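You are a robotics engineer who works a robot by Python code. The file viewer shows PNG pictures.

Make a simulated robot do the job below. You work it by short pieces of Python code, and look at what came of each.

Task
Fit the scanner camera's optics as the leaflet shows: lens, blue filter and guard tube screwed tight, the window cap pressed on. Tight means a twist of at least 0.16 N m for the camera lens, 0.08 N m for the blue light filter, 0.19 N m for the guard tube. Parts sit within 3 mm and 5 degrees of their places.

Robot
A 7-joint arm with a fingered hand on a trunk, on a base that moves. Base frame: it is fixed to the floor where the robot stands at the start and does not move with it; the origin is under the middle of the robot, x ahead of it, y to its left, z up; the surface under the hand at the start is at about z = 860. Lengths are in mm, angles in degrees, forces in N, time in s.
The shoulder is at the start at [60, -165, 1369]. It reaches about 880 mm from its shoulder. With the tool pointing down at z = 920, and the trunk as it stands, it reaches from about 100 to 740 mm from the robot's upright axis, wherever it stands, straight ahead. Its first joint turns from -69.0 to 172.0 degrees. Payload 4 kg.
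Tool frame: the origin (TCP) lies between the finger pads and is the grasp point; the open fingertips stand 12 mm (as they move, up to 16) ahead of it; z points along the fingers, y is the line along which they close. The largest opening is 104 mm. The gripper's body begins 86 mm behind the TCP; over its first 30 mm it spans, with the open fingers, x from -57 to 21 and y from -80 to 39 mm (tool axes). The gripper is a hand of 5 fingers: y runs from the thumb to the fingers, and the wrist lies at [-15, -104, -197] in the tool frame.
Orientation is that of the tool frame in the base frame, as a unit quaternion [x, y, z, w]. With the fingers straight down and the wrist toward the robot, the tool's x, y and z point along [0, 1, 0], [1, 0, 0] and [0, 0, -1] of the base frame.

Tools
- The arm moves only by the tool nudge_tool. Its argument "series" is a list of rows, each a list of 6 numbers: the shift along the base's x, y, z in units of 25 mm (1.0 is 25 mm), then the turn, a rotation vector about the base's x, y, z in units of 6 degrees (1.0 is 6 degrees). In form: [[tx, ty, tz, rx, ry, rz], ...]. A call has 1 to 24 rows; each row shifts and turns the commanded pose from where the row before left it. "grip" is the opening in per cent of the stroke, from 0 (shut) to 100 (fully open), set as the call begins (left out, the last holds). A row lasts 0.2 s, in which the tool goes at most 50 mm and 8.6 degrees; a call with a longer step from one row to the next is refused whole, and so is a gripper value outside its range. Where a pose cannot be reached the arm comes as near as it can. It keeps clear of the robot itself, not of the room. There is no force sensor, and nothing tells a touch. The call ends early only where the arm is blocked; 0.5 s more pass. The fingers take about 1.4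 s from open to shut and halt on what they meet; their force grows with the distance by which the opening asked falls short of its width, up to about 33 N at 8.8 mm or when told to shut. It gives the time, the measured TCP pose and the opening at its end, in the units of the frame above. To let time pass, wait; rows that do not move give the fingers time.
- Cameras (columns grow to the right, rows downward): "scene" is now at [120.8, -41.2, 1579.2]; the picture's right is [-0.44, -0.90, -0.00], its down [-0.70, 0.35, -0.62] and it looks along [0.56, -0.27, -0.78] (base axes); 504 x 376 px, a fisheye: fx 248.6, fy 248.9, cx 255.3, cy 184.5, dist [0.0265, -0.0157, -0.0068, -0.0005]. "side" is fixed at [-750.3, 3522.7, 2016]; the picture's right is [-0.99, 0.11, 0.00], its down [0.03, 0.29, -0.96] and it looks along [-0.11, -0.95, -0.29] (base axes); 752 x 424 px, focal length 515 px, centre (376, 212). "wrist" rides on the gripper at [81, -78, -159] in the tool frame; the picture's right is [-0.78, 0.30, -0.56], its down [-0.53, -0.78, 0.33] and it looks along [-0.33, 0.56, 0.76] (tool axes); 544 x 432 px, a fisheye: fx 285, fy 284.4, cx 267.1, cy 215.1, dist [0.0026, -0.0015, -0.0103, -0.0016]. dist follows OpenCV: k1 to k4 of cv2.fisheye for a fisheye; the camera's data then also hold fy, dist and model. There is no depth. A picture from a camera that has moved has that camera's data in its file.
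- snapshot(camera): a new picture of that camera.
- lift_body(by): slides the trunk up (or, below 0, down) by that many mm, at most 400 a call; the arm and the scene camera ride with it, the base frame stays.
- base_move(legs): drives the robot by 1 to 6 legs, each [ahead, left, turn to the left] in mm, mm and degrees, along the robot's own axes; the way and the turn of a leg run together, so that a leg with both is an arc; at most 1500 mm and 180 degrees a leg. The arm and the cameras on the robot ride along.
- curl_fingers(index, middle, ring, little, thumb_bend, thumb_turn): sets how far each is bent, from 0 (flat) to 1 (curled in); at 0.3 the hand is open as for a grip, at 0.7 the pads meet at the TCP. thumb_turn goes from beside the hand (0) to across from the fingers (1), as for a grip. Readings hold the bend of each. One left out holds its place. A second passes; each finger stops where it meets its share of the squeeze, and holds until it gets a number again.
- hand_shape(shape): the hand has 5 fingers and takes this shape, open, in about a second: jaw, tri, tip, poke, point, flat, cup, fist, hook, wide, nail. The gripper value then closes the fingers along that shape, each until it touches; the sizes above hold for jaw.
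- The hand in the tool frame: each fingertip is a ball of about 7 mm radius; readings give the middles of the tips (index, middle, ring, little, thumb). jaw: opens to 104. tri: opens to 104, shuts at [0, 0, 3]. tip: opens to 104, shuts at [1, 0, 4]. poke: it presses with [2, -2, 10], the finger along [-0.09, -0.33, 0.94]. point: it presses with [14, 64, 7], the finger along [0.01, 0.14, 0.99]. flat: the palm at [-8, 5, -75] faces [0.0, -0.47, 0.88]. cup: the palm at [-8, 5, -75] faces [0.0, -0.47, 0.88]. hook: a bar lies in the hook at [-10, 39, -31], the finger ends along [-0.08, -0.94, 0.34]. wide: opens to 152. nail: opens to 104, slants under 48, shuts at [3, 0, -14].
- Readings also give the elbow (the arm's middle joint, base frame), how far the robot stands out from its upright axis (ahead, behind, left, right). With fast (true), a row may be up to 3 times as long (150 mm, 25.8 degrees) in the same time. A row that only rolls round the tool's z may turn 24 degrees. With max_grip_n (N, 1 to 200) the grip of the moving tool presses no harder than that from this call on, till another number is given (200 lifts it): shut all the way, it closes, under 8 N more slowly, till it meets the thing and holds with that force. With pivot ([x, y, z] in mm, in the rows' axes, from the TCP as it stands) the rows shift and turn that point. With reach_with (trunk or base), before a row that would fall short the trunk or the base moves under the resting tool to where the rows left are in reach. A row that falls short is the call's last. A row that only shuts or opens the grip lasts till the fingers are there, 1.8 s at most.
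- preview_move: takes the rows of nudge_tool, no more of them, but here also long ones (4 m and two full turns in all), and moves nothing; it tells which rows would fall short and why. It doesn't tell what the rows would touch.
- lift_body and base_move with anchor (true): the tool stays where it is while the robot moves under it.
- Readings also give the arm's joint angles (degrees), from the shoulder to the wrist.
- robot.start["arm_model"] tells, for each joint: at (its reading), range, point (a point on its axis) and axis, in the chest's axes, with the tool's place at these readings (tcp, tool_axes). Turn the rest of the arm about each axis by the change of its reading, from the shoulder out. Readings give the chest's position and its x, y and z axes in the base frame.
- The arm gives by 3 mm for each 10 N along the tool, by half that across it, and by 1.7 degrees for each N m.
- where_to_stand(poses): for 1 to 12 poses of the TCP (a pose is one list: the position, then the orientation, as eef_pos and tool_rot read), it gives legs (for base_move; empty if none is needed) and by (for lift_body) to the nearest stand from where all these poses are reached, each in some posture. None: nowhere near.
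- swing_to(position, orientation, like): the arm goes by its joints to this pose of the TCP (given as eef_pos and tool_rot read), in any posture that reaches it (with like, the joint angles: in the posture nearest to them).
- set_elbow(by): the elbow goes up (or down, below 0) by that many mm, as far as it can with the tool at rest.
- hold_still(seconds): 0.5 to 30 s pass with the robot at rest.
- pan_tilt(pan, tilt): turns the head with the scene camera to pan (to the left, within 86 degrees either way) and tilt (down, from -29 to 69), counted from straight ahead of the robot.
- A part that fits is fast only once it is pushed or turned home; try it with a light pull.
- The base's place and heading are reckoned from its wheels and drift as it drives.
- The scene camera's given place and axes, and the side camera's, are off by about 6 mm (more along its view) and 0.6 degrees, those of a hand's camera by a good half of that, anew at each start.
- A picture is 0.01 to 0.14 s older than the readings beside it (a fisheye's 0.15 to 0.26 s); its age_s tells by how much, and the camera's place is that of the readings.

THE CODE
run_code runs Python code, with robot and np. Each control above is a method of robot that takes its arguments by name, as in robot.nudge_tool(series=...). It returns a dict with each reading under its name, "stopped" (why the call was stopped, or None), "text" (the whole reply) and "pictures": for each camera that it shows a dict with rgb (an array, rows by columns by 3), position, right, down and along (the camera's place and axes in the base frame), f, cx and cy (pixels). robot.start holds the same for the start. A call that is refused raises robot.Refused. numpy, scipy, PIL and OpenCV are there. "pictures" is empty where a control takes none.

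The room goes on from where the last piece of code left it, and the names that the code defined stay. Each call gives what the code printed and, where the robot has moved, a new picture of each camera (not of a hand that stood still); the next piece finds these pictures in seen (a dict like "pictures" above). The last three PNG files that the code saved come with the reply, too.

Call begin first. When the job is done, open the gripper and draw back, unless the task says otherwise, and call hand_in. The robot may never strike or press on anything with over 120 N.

Request:
begin()

```text
The code runs in /workdir/runs/start0.
time: 0.0
eef_pos: [285.9, -484.5, 1229.1]
tool_rot: [0.707, 0.707, 0.001, 0.0]
gripper_width: 103.7
shape: jaw
bend: [0.3, 0.3, 0.3, 0.3, 0.3, 0.97]
fingertips: [[6.4, 57.5, 2.3], [-10.8, 59.4, 4.0], [-27.8, 58.6, -0.1], [-42.8, 57.4, -19.5], [0.4, -59.4, 2.2]]
joint angles: [79.7, 128.7, -74.6, 122.0, 103.3, -56.0, -6.8]
elbow: [-132.1, -440.9, 1410.8]
trunk travel left (down, up): [-864.0, 46.0]
robot x, y, heading: [2.3, -0.1, 0.2]
stands out: [363.0, 240.0, 240.0, 547.0]
chest position: [-0.3, -6.0, 1368.5]
chest axes: [[1.0, 0.0, 0.0002], [0.0, 1.0, 0.004], [-0.0002, -0.004, 1.0]]
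head pan, tilt: [-26.0, 51.5]
at 0 s; pictures: scene, wrist, side
```

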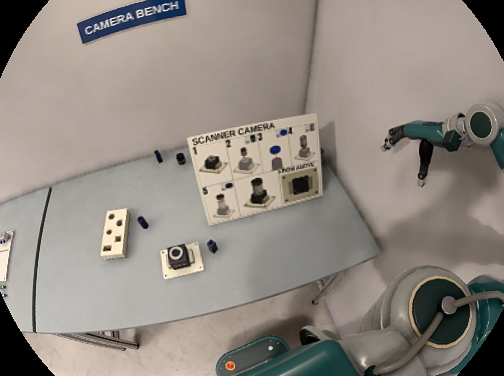

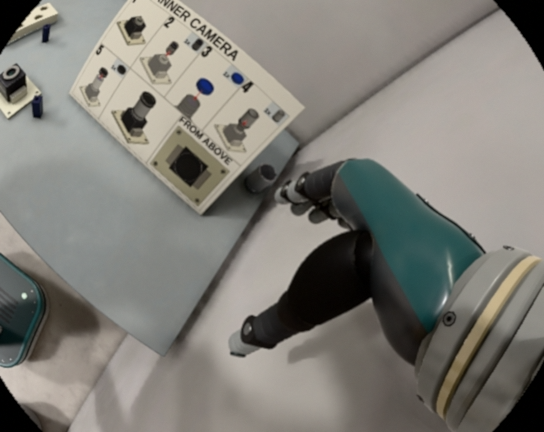

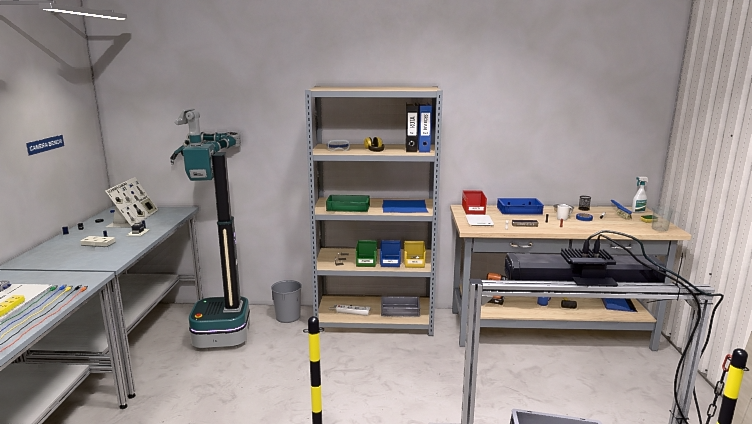

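```python
import cv2, json
from PIL import Image
print(robot.start.keys())
print(robot.start['arm_model'])
for k,p in robot.start['pictures'].items():
    print(k,{a:(b if a!='rgb' else b.shape) for a,b in p.items()})
def crop(p,box,s,name):
    im=Image.fromarray(p['rgb'] if isinstance(p,dict) else p).crop(box)
    im=im.resize((int(im.width*s),int(im.height*s)),Image.LANCZOS); im.save(name)
crop(robot.start['pictures']['scene'],(80,100,350,300),4,'a.png')
crop(robot.start['pictures']['wrist'],(0,0,320,240),4,'b.png')
```

```text
dict_keys(['stopped', 'text', 'time', 'eef_pos', 'tool_rot', 'gripper_width', 'shape', 'bend', 'fingertips', 'joint angles', 'elbow', 'trunk travel left (down, up)', 'robot x, y, heading', 'stands out', 'chest position', 'chest axes', 'head pan, tilt', 'pictures', 'arm_model'])
{'at': [79.71, 128.69, -74.61, 121.97, 103.27, -55.96, -6.79], 'range': [[-66.0, 170.0], [-23.0, 147.0], [-147.0, 147.0], [2.0, 144.0], [-164.0, 164.0], [-115.0, 115.0], [-172.0, 172.0]], 'point': [[60.3, -89.5, 0.3], [60.3, -159.5, 0.5], [-2.4, -239.0, 12.3], [-133.0, -436.7, 42.2], [-33.4, -466.4, 50.5], [182.9, -487.6, 61.0], [216.0, -487.9, 17.1]], 'axis': [[0.0, -1.0, 0.004], [-0.1788, -0.004, -0.9839], [-0.6151, -0.7801, 0.1149], [-0.0314, 0.1698, 0.985], [0.994, -0.0978, 0.0485], [-0.0946, -0.9934, -0.0647], [0.6015, -0.0053, -0.7988]], 'slides': [False, False, False, False, False, False, False], 'tcp': [287.3, -473.9, -136.3], 'tool_axes': [[0.0002, 1.0, -0.0065], [1.0, -0.0002, -0.0003], [-0.0003, -0.0065, -1.0]]}
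scene {'position': array([ 120.8,  -41.2, 1579.2]), 'right': array([-0.4387, -0.8986, -0.0037]), 'down': array([-0.7034,  0.346 , -0.6209]), 'along': array([ 0.5592, -0.2698, -0.7839]), 'f': 248.6, 'cx': 255.3, 'cy': 184.5, 'fy': 248.9, 'dist': array([ 0.0265, -0.0157, -0.0068, -0.0005]), 'model': 'fisheye', 'age_s': 0.21, 'rgb': (376, 504, 3)}
wrist {'position': array([ 209.8, -402.3, 1387.3]), 'right': array([ 0.2955, -0.7772,  0.5556]), 'down': array([-0.7774, -0.5336, -0.333 ]), 'along': array([ 0.5553, -0.3336, -0.7618]), 'f': 285.0, 'cx': 267.1, 'cy': 215.1, 'fy': 284.4, 'dist': array([ 0.0026, -0.0015, -0.0103, -0.0016]), 'model': 'fisheye', 'age_s': 0.198, 'rgb': (432, 544, 3)}
side {'position': array([-750.3, 3522.7, 2016. ]), 'right': array([-0.9936,  0.1133,  0.    ]), 'down': array([ 0.0332,  0.2913, -0.9561]), 'along': array([-0.1083, -0.9499, -0.2932]), 'f': 515.4, 'cx': 376.0, 'cy': 212.0, 'age_s': 0.099, 'rgb': (424, 752, 3)}
at 0 s; pictures: a.png, b.png
```

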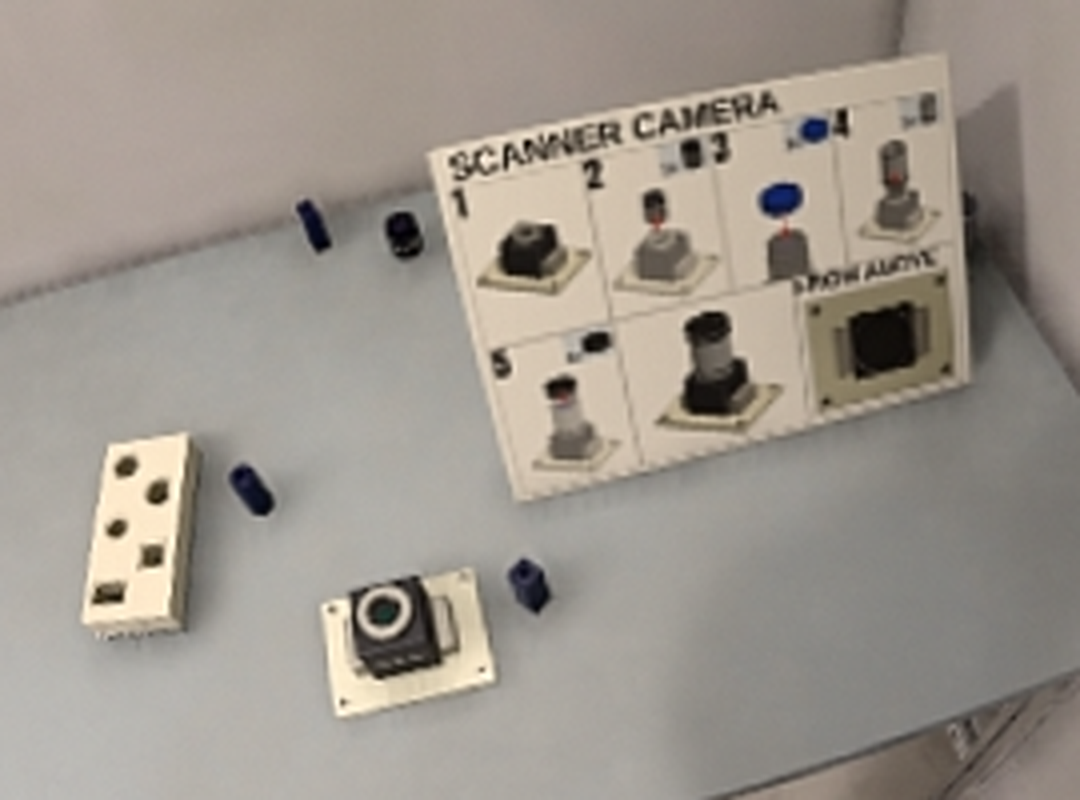

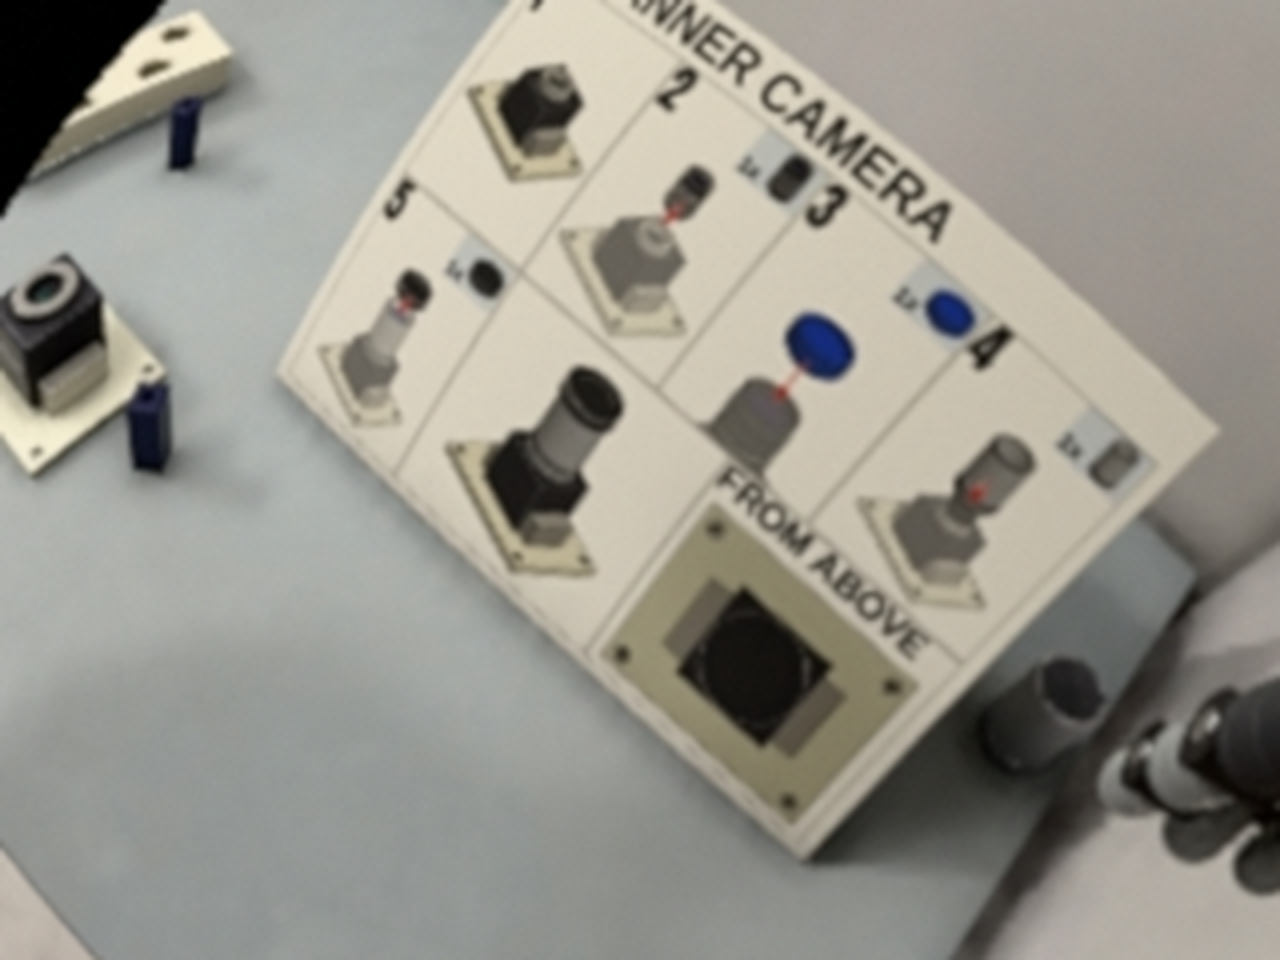

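```python
from scipy.spatial.transform import Rotation as Rot
np.set_printoptions(precision=2,suppress=True,linewidth=150)
def ray(p,u,v):
    x=(u-p['cx'])/p['f']; y=(v-p['cy'])/p.get('fy',p['f'])
    if p.get('model')=='fisheye':
        td=np.hypot(x,y); k=p['dist']; t=td
        for _ in range(20):
            f=t*(1+k[0]*t**2+k[1]*t**4+k[2]*t**6+k[3]*t**8)-td
            df=1+3*k[0]*t**2+5*k[1]*t**4+7*k[2]*t**6+9*k[3]*t**8
            t-=f/df
        s=np.sin(t)/max(td,1e-9); d=np.array([x*s,y*s,np.cos(t)])
    else: d=np.array([x,y,1.]); d/=np.linalg.norm(d)
    return np.array(p['right'])*d[0]+np.array(p['down'])*d[1]+np.array(p['along'])*d[2]
def proj(p,X):
    X=np.asarray(X,float); d=X-p['position']
    x=d@p['right']; y=d@p['down']; z=d@p['along']
    if p.get('model')=='fisheye':
        r=np.hypot(x,y); t=np.arctan2(r,z); k=p['dist']
        td=t*(1+k[0]*t**2+k[1]*t**4+k[2]*t**6+k[3]*t**8)
        s=td/np.maximum(r,1e-9)
        return np.stack([p['cx']+p['f']*x*s,p['cy']+p['fy']*y*s],-1)
    return np.stack([p['cx']+p['f']*x/z,p['cy']+p['f']*y/z],-1)
def onz(p,u,v,z=860):
    d=ray(p,u,v); return p['position']+d*(z-p['position'][2])/d[2]
def tri(obs):
    A=np.zeros((3,3));b=np.zeros(3)
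    for p,u,v in obs:
        d=ray(p,u,v);M=np.eye(3)-np.outer(d,d);A+=M;b+=M@p['position']
    X=np.linalg.solve(A,b)
    return X,[proj(p,X)-np.array([u,v]) for p,u,v in obs]
s0=robot.start['pictures']['scene'];w0=robot.start['pictures']['wrist']
for n,(u,v) in dict(cam=(178,262),lens=(181,163),peg=(160,162),peg2=(145,227),peg3=(213,251),leafL=(210,224),leafR=(322,196),tabFR=(381,255),tabBR=(305,145),tabBL=(50,187),tabFL=(33,333)).items(): print(n,onz(s0,u,v))
print('tube',onz(w0,253,187),onz(w0,165,355),onz(w0,298,144))
r=robot.pan_tilt(pan=10,tilt=45)
print(r.keys())
S=robot.snapshot(camera='scene');print(S.keys())
crop(S['pictures']['scene'],(0,0,504,376),2.5,'a.png')
crop(robot.start['pictures']['side'],(0,130,250,330),5,'b.png')
crop(robot.start['pictures']['side'],(300,80,700,340),3.5,'c.png')
```

```text
cam [463.68  62.36 860.  ]
lens [869.2  -64.67 860.  ]
peg [918.85  17.77 860.  ]
peg2 [633.91 137.73 860.  ]
peg3 [454.06 -53.69 860.  ]
leafL [549.71 -79.57 860.  ]
leafR [ 478.93 -482.99  860.  ]
tabFR [ 184.99 -530.58  860.  ]
tabBR [ 734.36 -576.5   860.  ]
tabBL [1050.92  593.57  860.  ]
tabFL [380.35 707.06 860.  ]
tube [ 640.46 -571.05  860.  ] [ 208.19 -543.56  860.  ] [ 885.28 -645.26  860.  ]
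dict_keys(['stopped', 'text', 'time', 'eef_pos', 'tool_rot', 'gripper_width', 'shape', 'bend', 'fingertips', 'joint angles', 'elbow', 'trunk travel left (down, up)', 'robot x, y, heading', 'stands out', 'chest position', 'chest axes', 'head pan, tilt', 'pictures'])
dict_keys(['stopped', 'text', 'taken', 'pictures'])
at 1 s; pictures: scene, wrist, side, a.png, b.png, c.png
```

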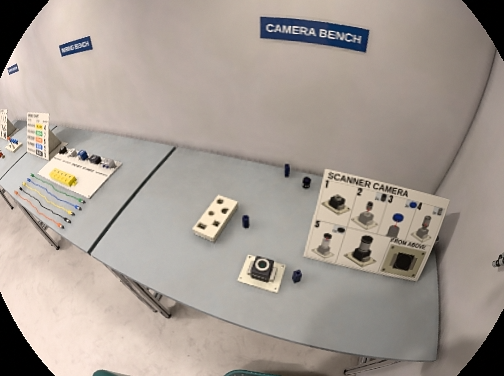

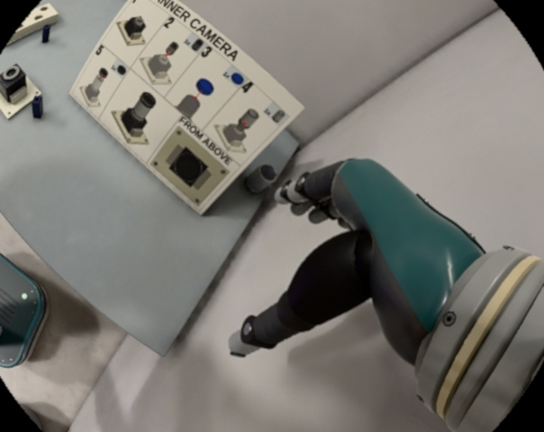

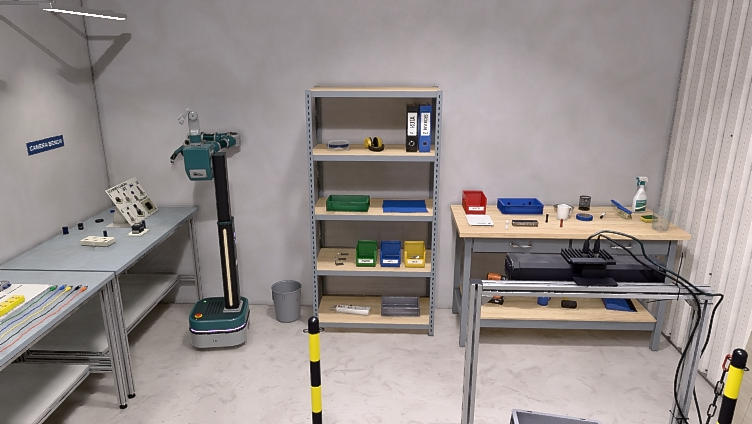

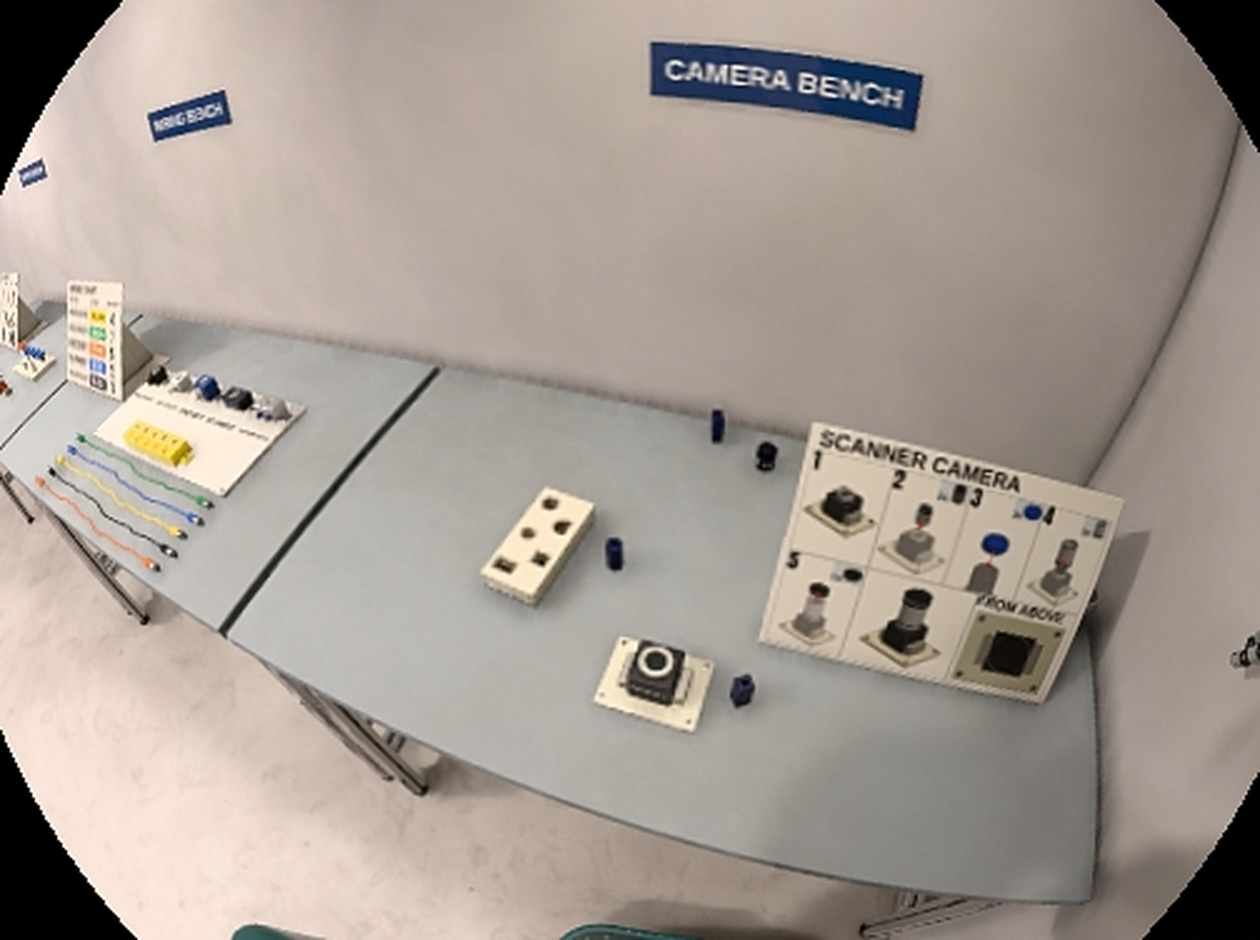

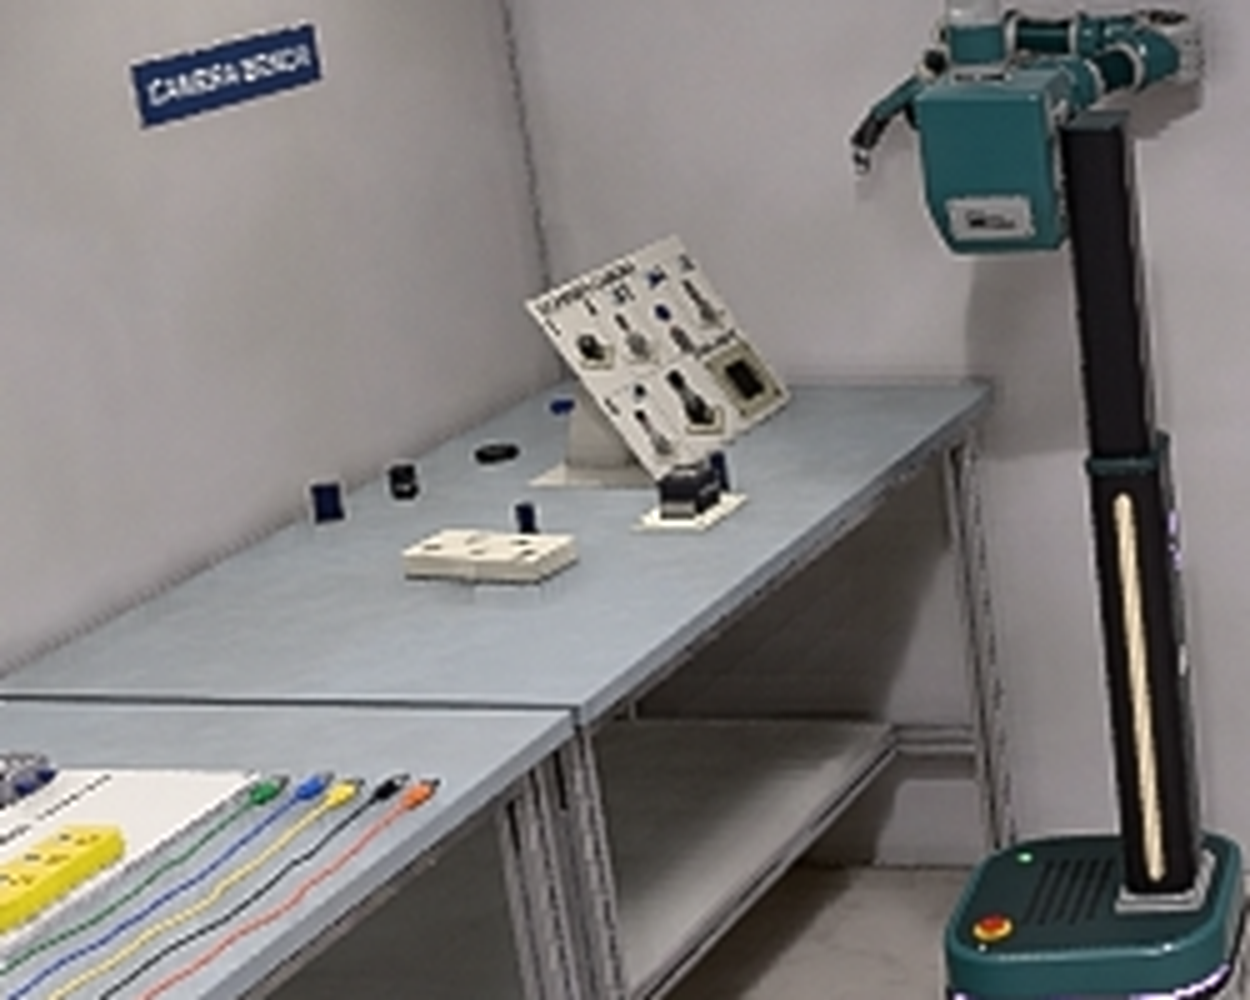

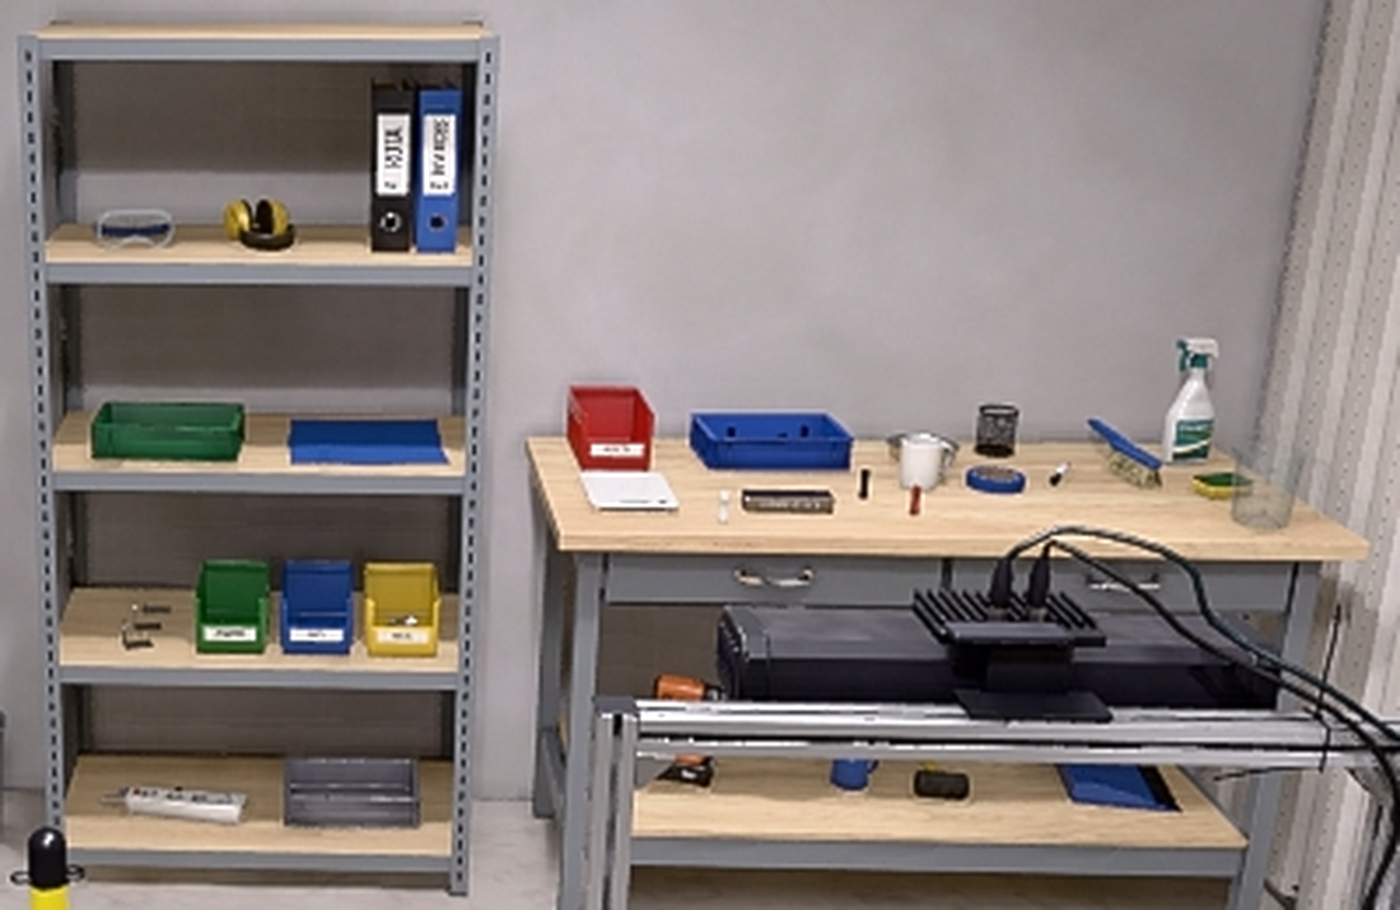

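```python
sd=robot.start['pictures']['side']; s1=S['pictures']['scene']
def sdp(x,y): return (x/5-.4,130+y/5-.4)
for n,(u,v) in dict(cap=(496,456),filt=(562,409),lens=(403,497),peg=(328,520),standL=(529,484),cam=(690,515),tabFR=(990,382),tabFL=(580,712)).items(): print(n,onz(sd,*sdp(u,v)))
def s1p(x,y): return (x/2.5-.3,y/2.5-.3)
print('leaf TL',tri([(s0,80+428/4-.4,100+151/4-.4),(s1,*s1p(812,422)),(sd,*sdp(526,300))]))
print('leaf TR',tri([(s0,80+945/4-.4,100+53/4-.4),(w0,1220/4-.4,428/4-.4),(sd,*sdp(677,236))]))
print('leaf BL',tri([(s0,80+519/4-.4,100+501/4-.4),(w0,278/4-.4,376/4-.4)]))
print('leaf BR',tri([(s0,80+969/4-.4,100+383/4-.4),(w0,806/4-.4,860/4-.4),(sd,*sdp(791,398))]))
print('cam top',tri([(s0,80+383/4-.4,100+611/4-.4),(w0,44/4-.4,290/4-.4)]))
print('tab FR',tri([(s0,381,255),(w0,165,355),(sd,*sdp(990,382))]))
for n,(u,v) in dict(FR=(1092,900),FL=(226,632),BL=(440,368),lens=(765,465),Bk=(650,405),Bk2=(1090,500)).items(): print(n,onz(s1,*s1p(u,v)))
print(r['text'])
```

```text
cap [ 843.17 -233.96  860.  ]
filt [ 835.19 -467.77  860.  ]
lens [898.05 -56.04 860.  ]
peg [957.18  33.17 860.  ]
standL [746.75 -95.29 860.  ]
cam [479.67  67.18 860.  ]
tabFR [ 213.77 -544.88  860.  ]
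tabFL [385.88 741.38 860.  ]
leaf TL (array([ 705.99,  -97.47, 1117.09]), [array([-0.81, -1.92]), array([ 0.15, -1.32]), array([1.17, 1.06])])
leaf TR (array([ 643.03, -511.53, 1117.34]), [array([-1.22, -2.38]), array([-2.24,  3.05]), array([ 0.4 , -0.04])])
leaf BL (array([553.64, -77.21, 861.43]), [array([-0.46, -1.72]), array([-1.74,  2.03])])
leaf BR (array([ 495.53, -489.47,  856.88]), [array([-1.16, -2.76]), array([-1.36,  0.98]), array([1.  , 0.34])])
cam top (array([473.82,  51.98, 920.14]), [array([-0.6 , -1.89]), array([-1.73,  2.21])])
tab FR (array([ 201.77, -537.7 ,  859.73]), [array([-1.48, -4.9 ]), array([-4.19,  1.8 ]), array([1.35, 0.25])])
FR [ 195.35 -545.55  860.  ]
FL [390.26 688.72 860.  ]
BL [1052.66  589.28  860.  ]
lens [881.98 -70.39 860.  ]
Bk [1002.16  144.33  860.  ]
Bk2 [ 897.51 -706.38  860.  ]
time: 1.4
eef_pos: [286.0, -484.6, 1229.3]
tool_rot: [0.707, 0.707, 0.001, -0.001]
gripper_width: 103.7
shape: jaw
bend: [0.3, 0.3, 0.3, 0.3, 0.3, 0.97]
fingertips: [[6.4, 57.5, 2.3], [-10.8, 59.4, 4.0], [-27.8, 58.6, -0.1], [-42.8, 57.4, -19.5], [0.4, -59.4, 2.2]]
joint angles: [79.7, 128.6, -74.6, 121.9, 103.4, -56.0, -6.8]
elbow: [-135.3, -439.7, 1409.9]
trunk travel left (down, up): [-864.0, 46.0]
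robot x, y, heading: [2.3, -0.1, 0.2]
stands out: [363.0, 240.0, 240.0, 547.0]
chest position: [-0.3, -6.0, 1368.5]
chest axes: [[1.0, 0.0, 0.0002], [0.0, 1.0, 0.004], [-0.0002, -0.004, 1.0]]
head pan, tilt: [10.0, 45.0]
at 1 s; pictures: none, as the robot has not moved
```

```python
crop(sd,(60,200,300,424),5,'a.png')
crop(sd,(140,95,280,235),8,'b.png')
r=robot.pan_tilt(pan=0,tilt=69)
s2=robot.snapshot(camera='scene')['pictures']['scene']
crop(s2,(0,0,504,376),2.5,'c.png')
```

```text
at 3 s; pictures: scene, wrist, side, a.png, b.png, c.png
```

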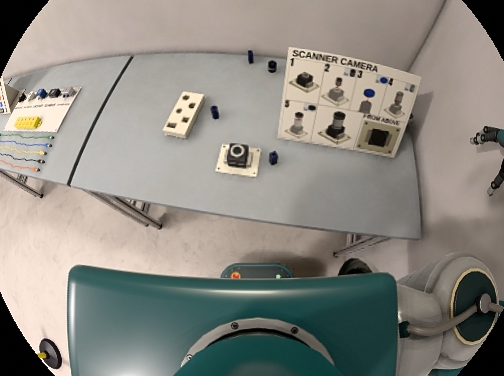

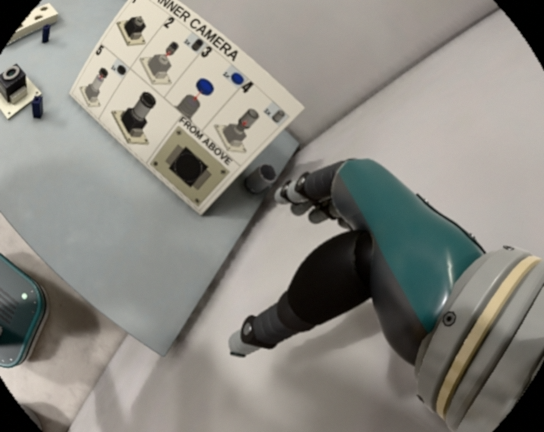

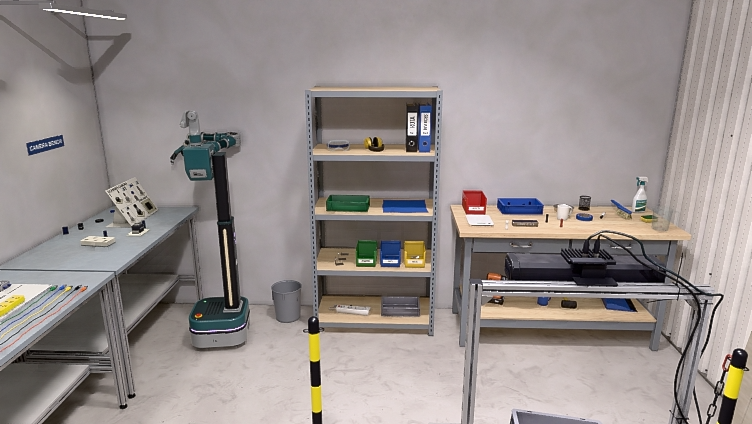

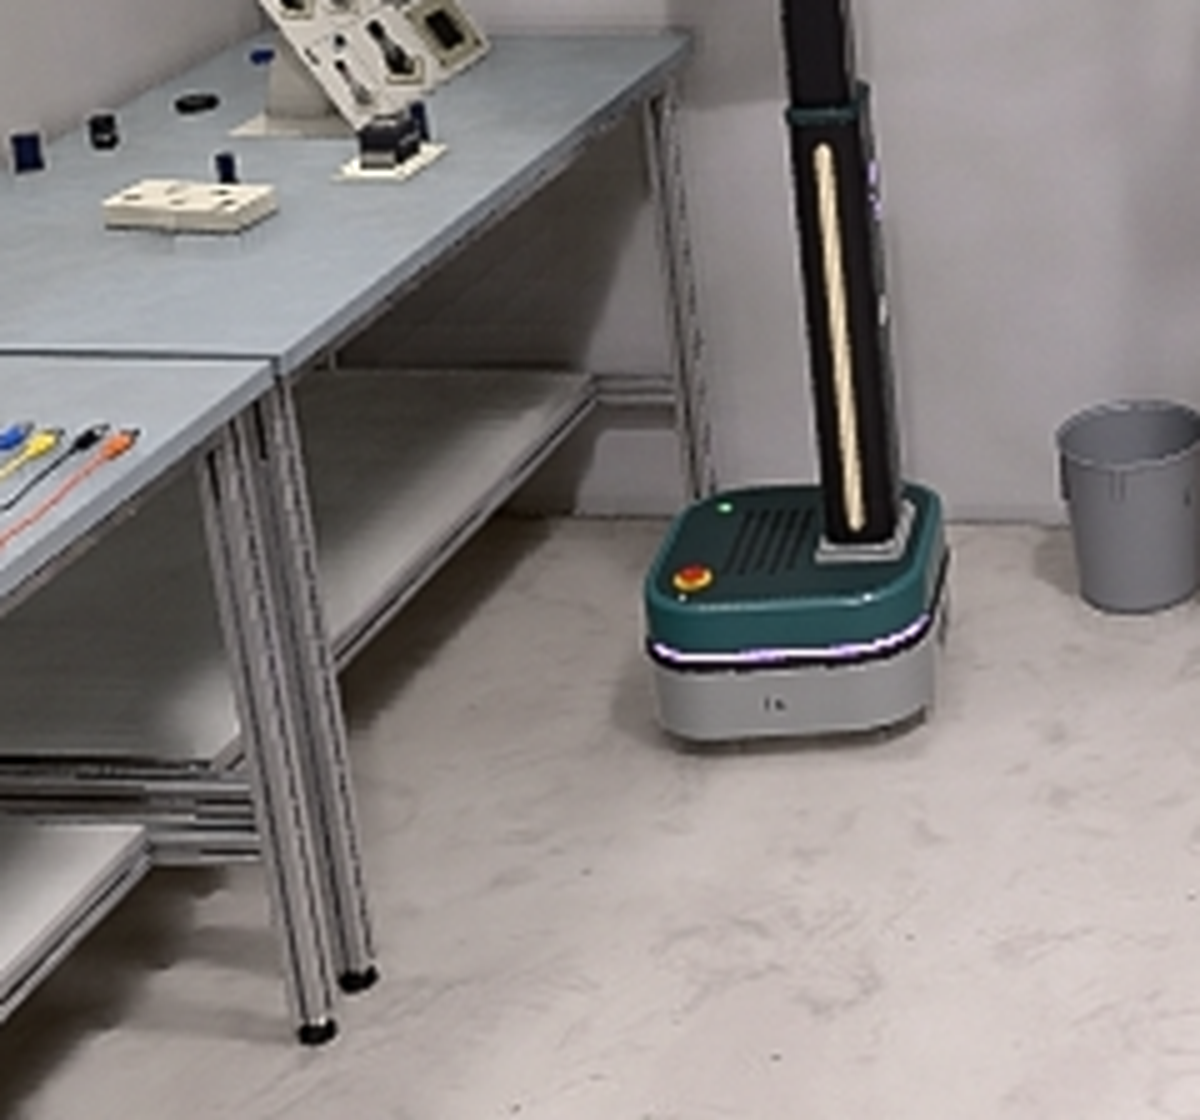

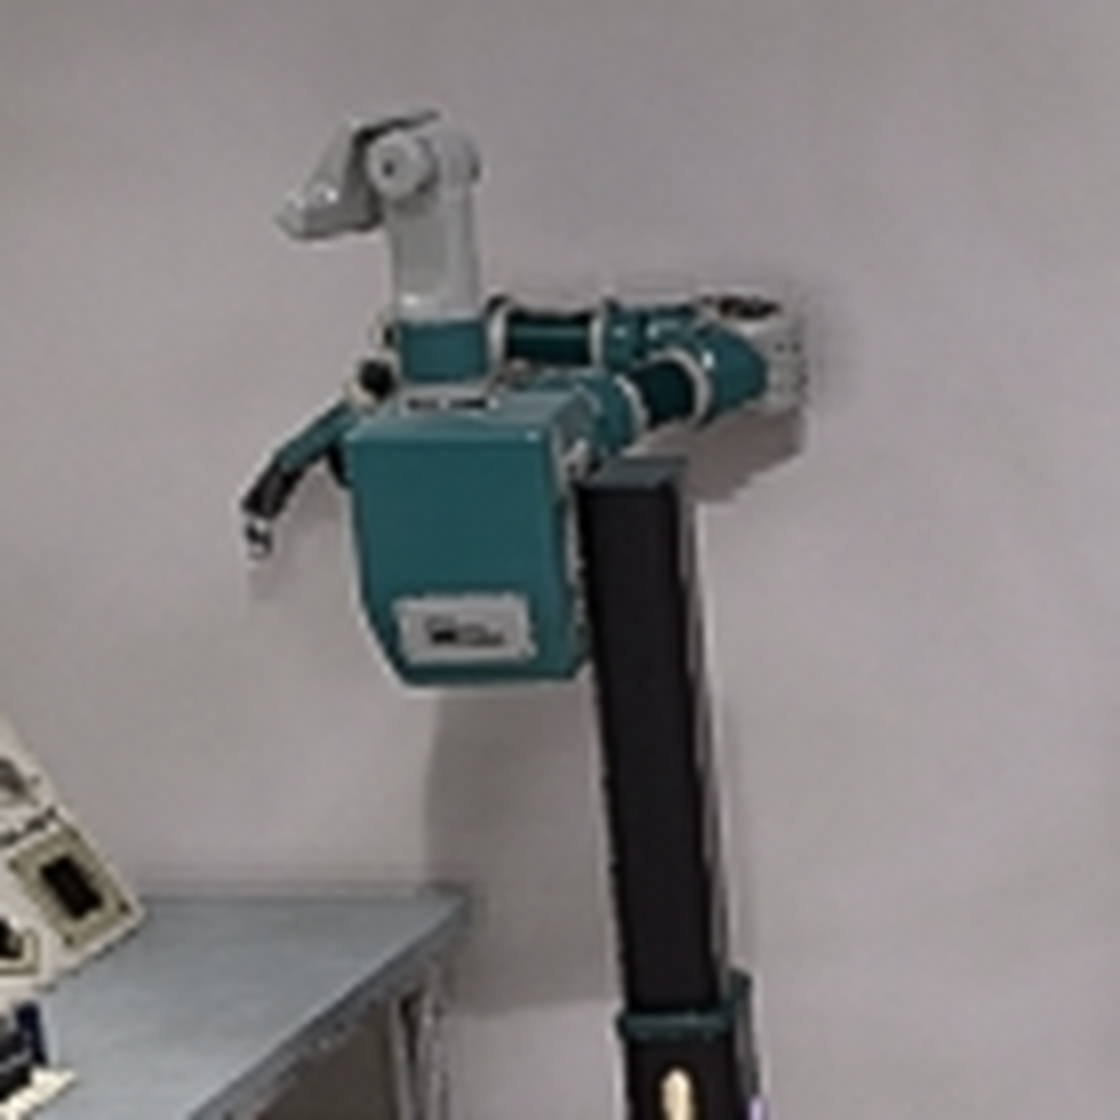

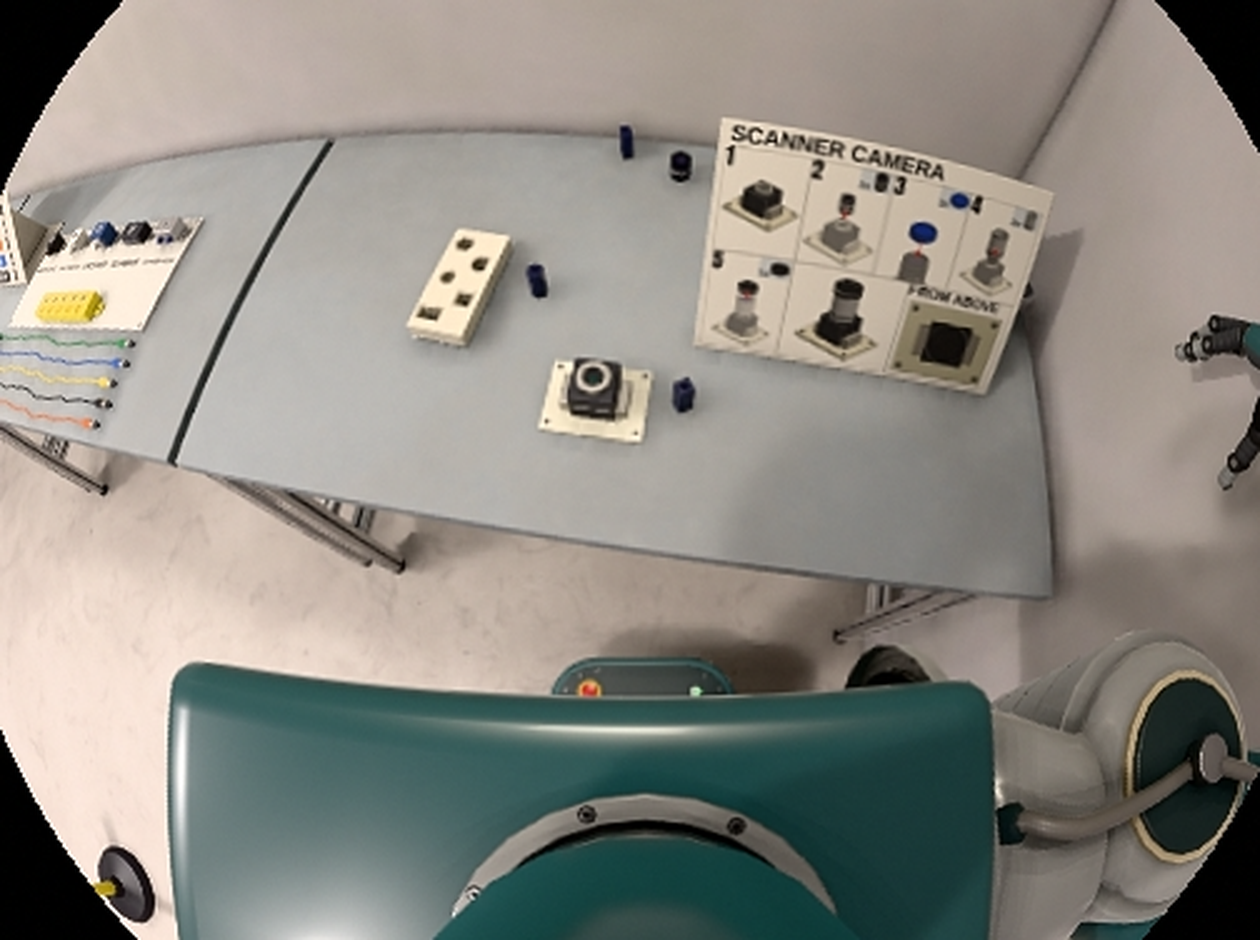

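```python
TH=np.radians(-9.0); U=np.array([np.cos(TH),np.sin(TH),0]); V=np.array([-np.sin(TH),np.cos(TH),0]); Z=np.array([0,0,1.])
RT=np.stack([U,V,Z],1)
def T(X): return np.asarray(X)@RT
def B(X): return np.asarray(X,float)@RT.T
def onv(p,u,v,vv):
    d=ray(p,u,v); return p['position']+d*(vv-p['position']@V)/(d@V)
def onu(p,u,v,uu):
    d=ray(p,u,v); return p['position']+d*(uu-p['position']@U)/(d@U)
def a5(x,y): return (60+x/5-.4,200+y/5-.4)
print('foot L',T(onz(sd,*a5(358,985),0)), T(onz(s2,*s1p(402,568),0)),'foot R',T(onz(s2,*s1p(836,638),0)))
print('shelf R',T(onv(sd,*a5(592,376),-460)),'shelf L',T(onv(sd,*a5(215,762),700)))
print('wall floor',T(onz(sd,*a5(600,518),0)),T(onz(sd,*a5(1000,524),0)), T(onz(sd,470,318,0)))
print('bin',T(onz(sd,*a5(1130,595),0)))
print('base top',T(onv(sd,*a5(780,605),240)), T(onv(sd,*a5(650,580),200)))
for n,(u,v) in dict(FR=(1050,594),FL=(176,462),BL=(333,139),Bk=(500,131),Bk2=(700,143),R2=(1030,340),pole=(125,885)).items(): print(n,T(onz(s2,*s1p(u,v),860 if n!='pole' else 0)))
AM=robot.start['arm_model']
Q0=np.array(AM['at']);PT=np.array(AM['point']);AX=np.array(AM['axis']);AX/=np.linalg.norm(AX,axis=1)[:,None];RNG=np.array(AM['range'])
TCP0=np.array(AM['tcp']);R0=np.array(AM['tool_axes']).T
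def rod(a,t):
    K=np.array([[0,-a[2],a[1]],[a[2],0,-a[0]],[-a[1],a[0],0]]);return np.eye(3)+np.sin(t)*K+(1-np.cos(t))*K@K
def fk(q):
    R=np.eye(3);t=np.zeros(3);P=[];A=[]
    for i in range(7):
        P.append(R@PT[i]+t);A.append(R@AX[i])
        Ri=rod(AX[i],np.radians(q[i]-Q0[i]));t=R@(PT[i]-Ri@PT[i])+t;R=R@Ri
    return R@TCP0+t,R@R0,np.array(P),np.array(A)
print(fk(np.zeros(7)))
```

```text
foot L [330.43 730.93   0.  ] [308.42 687.99   0.  ] foot R [ 307.64 -460.06    0.  ]
shelf R [ 502.52 -460.    281.44] shelf L [481.91 700.   289.51]
wall floor [ 539.46 -504.22    0.  ] [-142.36 -512.05    0.  ] [-1881.56  -353.84     0.  ]
bin [-412.45 -280.07    0.  ]
base top [-50.74 240.   260.87] [145.67 200.   272.99]
FR [ 276.39 -500.06  860.  ]
FL [269.14 732.78 860.  ]
BL [939.69 738.94 860.  ]
Bk [953.23 394.68 860.  ]
Bk2 [960.77  44.32 860.  ]
R2 [ 666.06 -505.19  860.  ]
pole [-976.5  1504.94    0.  ]
(array([  24.78, -147.97, -879.64]), array([[-0. ,  0.8, -0.6],
       [ 1. , -0. , -0. ],
       [-0. , -0.6, -0.8]]), array([[  60.3 ,  -89.5 ,    0.3 ],
       [  60.22, -159.5 ,    0.57],
       [  60.29, -159.94, -101.37],
       [  80.25, -160.87, -339.35],
       [  60.15, -161.29, -441.66],
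       [  60.06, -162.08, -659.25],
       [  60.08, -162.3 , -714.23]]), array([[ 0., -1.,  0.],
       [-1., -0.,  0.],
       [-0., -0., -1.],
       [ 0., -1.,  0.],
       [-0., -0., -1.],
       [ 0., -1.,  0.],
       [-0., -0., -1.]]))
at 3 s; pictures: none, as the robot has not moved
```

```python
ST={}
def upd(r,show=True):
    global ST
    ST=r
    if show: brief()
    return r
def pose(r=None):
    r=r or ST
    return np.array(r['eef_pos'],float),Rot.from_quat(r['tool_rot']).as_matrix()
def brief():
    p,R=pose()
    print('t',ST['time'],'stop',ST['stopped'],'| tcpT',T(p),'zT',T(R[:,2]).round(3).tolist(),'yT',T(R[:,1]).round(3).tolist(),'w',ST['gripper_width'],'q',ST['joint angles'],'elbT',T(ST['elbow']),'chestz',ST['chest position'][2],'base',ST['robot x, y, heading'])
upd(robot.base_move(legs=[[0,300,0],[0,0,-9]]))
print(ST['text'])
```

```text
t 5.6 stop None | tcpT [ 243.09 -176.44 1229.4 ] zT [-0.002, 0.004, -1.0] yT [1.0, 0.007, -0.002] w 103.7 q [79.7, 128.6, -74.6, 121.9, 103.4, -56.0, -6.8] elbT [-177.61 -138.59 1407.  ] chestz 1369.8 base [-2.3, 310.7, -8.7]
time: 5.6
eef_pos: [212.5, -212.3, 1229.4]
tool_rot: [0.758, 0.652, 0.001, -0.002]
gripper_width: 103.7
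shape: jaw
bend: [0.3, 0.3, 0.3, 0.3, 0.3, 0.97]
fingertips: [[6.4, 57.5, 2.3], [-10.8, 59.4, 4.0], [-27.8, 58.6, -0.1], [-42.8, 57.4, -19.5], [0.4, -59.4, 2.2]]
joint angles: [79.7, 128.6, -74.6, 121.9, 103.4, -56.0, -6.8]
elbow: [-197.1, -109.1, 1407.0]
trunk travel left (down, up): [-864.0, 46.0]
robot x, y, heading: [-2.3, 310.7, -8.7]
stands out: [364.0, 240.0, 240.0, 547.0]
chest position: [-0.1, 303.7, 1369.8]
chest axes: [[0.9887, -0.1498, -0.0005], [0.1498, 0.9887, 0.0042], [-0.0002, -0.0043, 1.0]]
head pan, tilt: [0.0, 68.8]
at 6 s; pictures: scene, wrist, side
```

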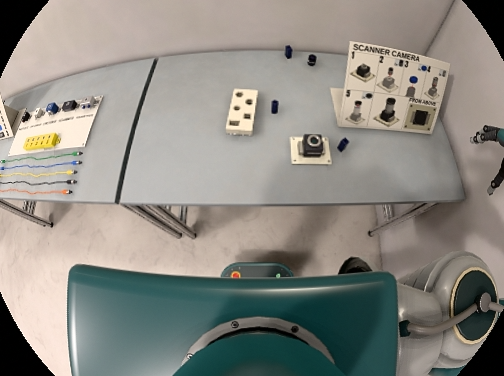

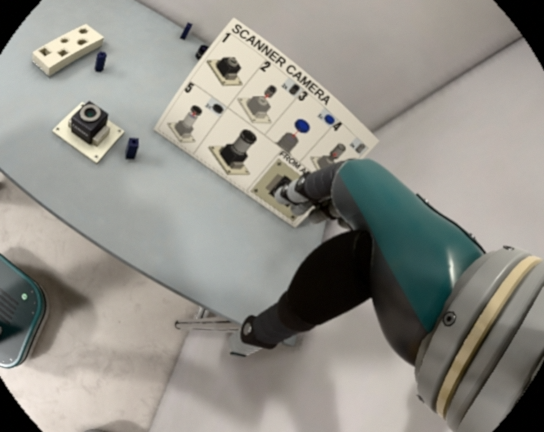

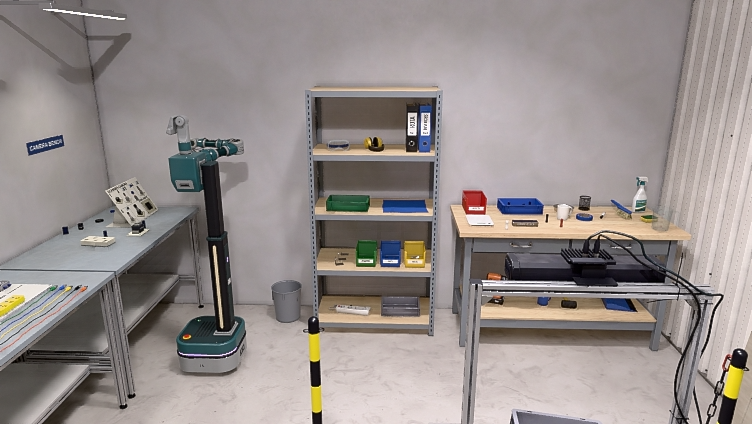

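```python
CMD=None
def rows_to(p0,Ra,p1,Rb,step=25.,rstep=6.,nmin=1):
    d=p1-p0; rv=np.degrees(Rot.from_matrix(Rb@Ra.T).as_rotvec())
    n=max(nmin,int(np.ceil(max(np.linalg.norm(d)/step,np.linalg.norm(rv)/rstep)-1e-6)))
    return [list(d/n/25)+list(rv/n/6)]*n
def nudge(rows,show=True,**kw):
    for i in range(0,len(rows),24):
        r=robot.nudge_tool(series=[[float(x) for x in w] for w in rows[i:i+24]],**kw)
        upd(r,False)
        if r['stopped']: print('STOPPED',r['stopped']); break
    if show: brief()
    return r
def go(pT=None,RTm=None,step=25.,rstep=6.,show=True,**kw):
    p0,Ra=pose()
    p1=p0 if pT is None else B(pT); Rb=Ra if RTm is None else RT@RTm
    r=nudge(rows_to(p0,Ra,p1,Rb,step,rstep),show=False,**kw)
    p,R=pose()
    if show: brief(); print('   err',T(p-p1),T(np.degrees(Rot.from_matrix(R@Rb.T).as_rotvec())))
    return r
RD=np.array([[0,1,0],[1,0,0],[0,0,-1.]]).T
def Rz(a): return Rot.from_euler('z',a,degrees=True).as_matrix()
def Rx(a): return Rot.from_euler('x',a,degrees=True).as_matrix()
def Ry(a): return Rot.from_euler('y',a,degrees=True).as_matrix()
def snap(c='wrist'): return robot.snapshot(camera=c)['pictures'][c]
upd(robot.base_move(legs=[[200,0,0]]))
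r=go([470,-170,1100],RD)
print(r['text']); print(r['pictures'].keys())
```

```text
t 7.2 stop None | tcpT [ 454.21 -173.99 1227.4 ] zT [-0.004, 0.001, -1.0] yT [1.0, 0.009, -0.004] w 103.7 q [79.8, 129.0, -74.6, 122.0, 103.5, -56.1, -7.1] elbT [  26.73 -134.88 1407.9 ] chestz 1368.8 base [207.9, 279.7, -8.8]
t 9.6 stop None | tcpT [ 468.97 -168.71 1103.9 ] zT [0.007, -0.001, -1.0] yT [1.0, 0.001, 0.007] w 103.7 q [76.8, 123.0, -96.2, 121.4, 87.8, -34.1, -1.6] elbT [  59.92 -153.92 1404.5 ] chestz 1368.0 base [207.9, 279.7, -8.8]
   err [-1.03  1.29  3.9 ] [-0.05 -0.41  0.08]
time: 9.6
eef_pos: [436.8, -240.0, 1103.9]
tool_rot: [0.76, 0.65, 0.002, 0.003]
gripper_width: 103.7
shape: jaw
bend: [0.3, 0.3, 0.3, 0.3, 0.3, 0.97]
fingertips: [[6.4, 57.5, 2.3], [-10.8, 59.4, 4.0], [-27.8, 58.6, -0.1], [-42.8, 57.4, -19.5], [0.4, -59.4, 2.2]]
joint angles: [76.8, 123.0, -96.2, 121.4, 87.8, -34.1, -1.6]
elbow: [35.1, -161.4, 1404.5]
joints allow a turn about the tool's z of: [150.0, -180.0]
trunk travel left (down, up): [-864.0, 46.0]
robot x, y, heading: [207.9, 279.7, -8.8]
stands out: [380.0, 240.0, 240.0, 542.0]
chest position: [203.9, 272.8, 1368.0]
chest axes: [[0.9891, -0.1471, 0.0001], [0.1471, 0.9891, 0.0041], [-0.0007, -0.004, 1.0]]
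head pan, tilt: [0.0, 68.8]
dict_keys([])
at 10 s; pictures: scene, wrist, side
```

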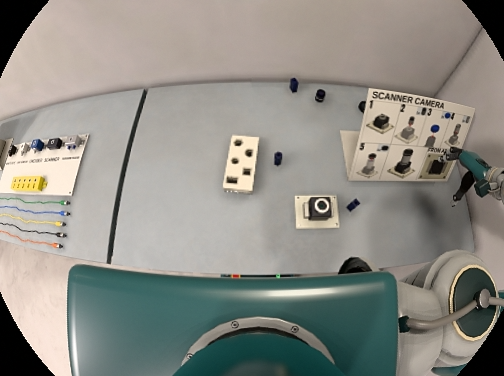

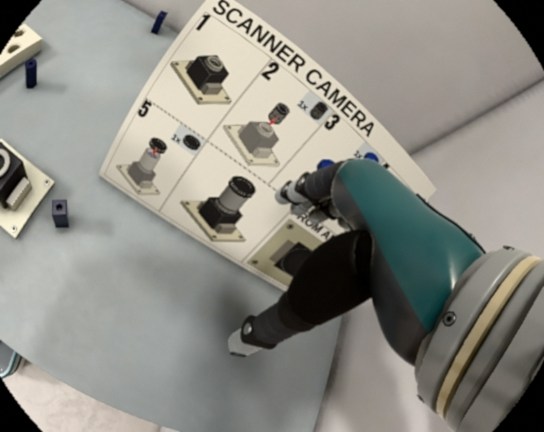

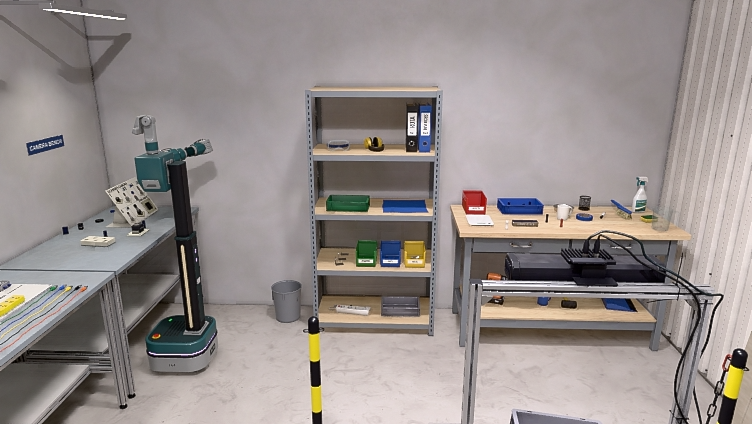

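```python
def rect(p,O,ex,ey,w,h,s=3):
    # plane image: O (T coords) top-left, ex, ey unit dirs (T coords)
    xs,ys=np.meshgrid((np.arange(int(w*s))+.5)/s,(np.arange(int(h*s))+.5)/s)
    X=B(np.array(O)+xs[...,None]*np.array(ex)+ys[...,None]*np.array(ey))
    uv=proj(p,X).astype(np.float32)
    return cv2.remap(p['rgb'],uv[...,0],uv[...,1],cv2.INTER_CUBIC)
def save(a,n): Image.fromarray(a).save(n)
LO=[718,24,1126];LX=[0,-1,0];LY=[-.5,0,-.866]
go([500,-220,1020],RD); pa=snap()
go([500,-400,1020],RD); pb=snap()
save(rect(pa,LO,LX,LY,440,320,3.2),'a.png');save(rect(pb,LO,LX,LY,440,320,3.2),'b.png')
```

```text
t 11.5 stop None | tcpT [ 498.09 -220.29 1016.7 ] zT [0.0, 0.0, -1.0] yT [1.0, 0.001, 0.0] w 103.7 q [76.5, 110.7, -107.9, 104.3, 95.8, -22.7, -13.0] elbT [ 122.61 -183.48 1382.  ] chestz 1363.1 base [207.9, 279.7, -8.8]
   err [-1.91 -0.29 -3.3 ] [0.   0.   0.08]
t 13.7 stop None | tcpT [ 499.78 -398.42 1019.2 ] zT [0.0, 0.0, -1.0] yT [1.0, 0.001, 0.0] w 103.7 q [98.0, 98.6, -125.6, 58.5, 140.6, -42.8, -64.5] elbT [ 193.09 -194.39 1348.2 ] chestz 1364.0 base [207.9, 279.7, -8.8]
   err [-0.22  1.58 -0.8 ] [0.   0.   0.08]
at 14 s; pictures: scene, wrist, side, a.png, b.png
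```

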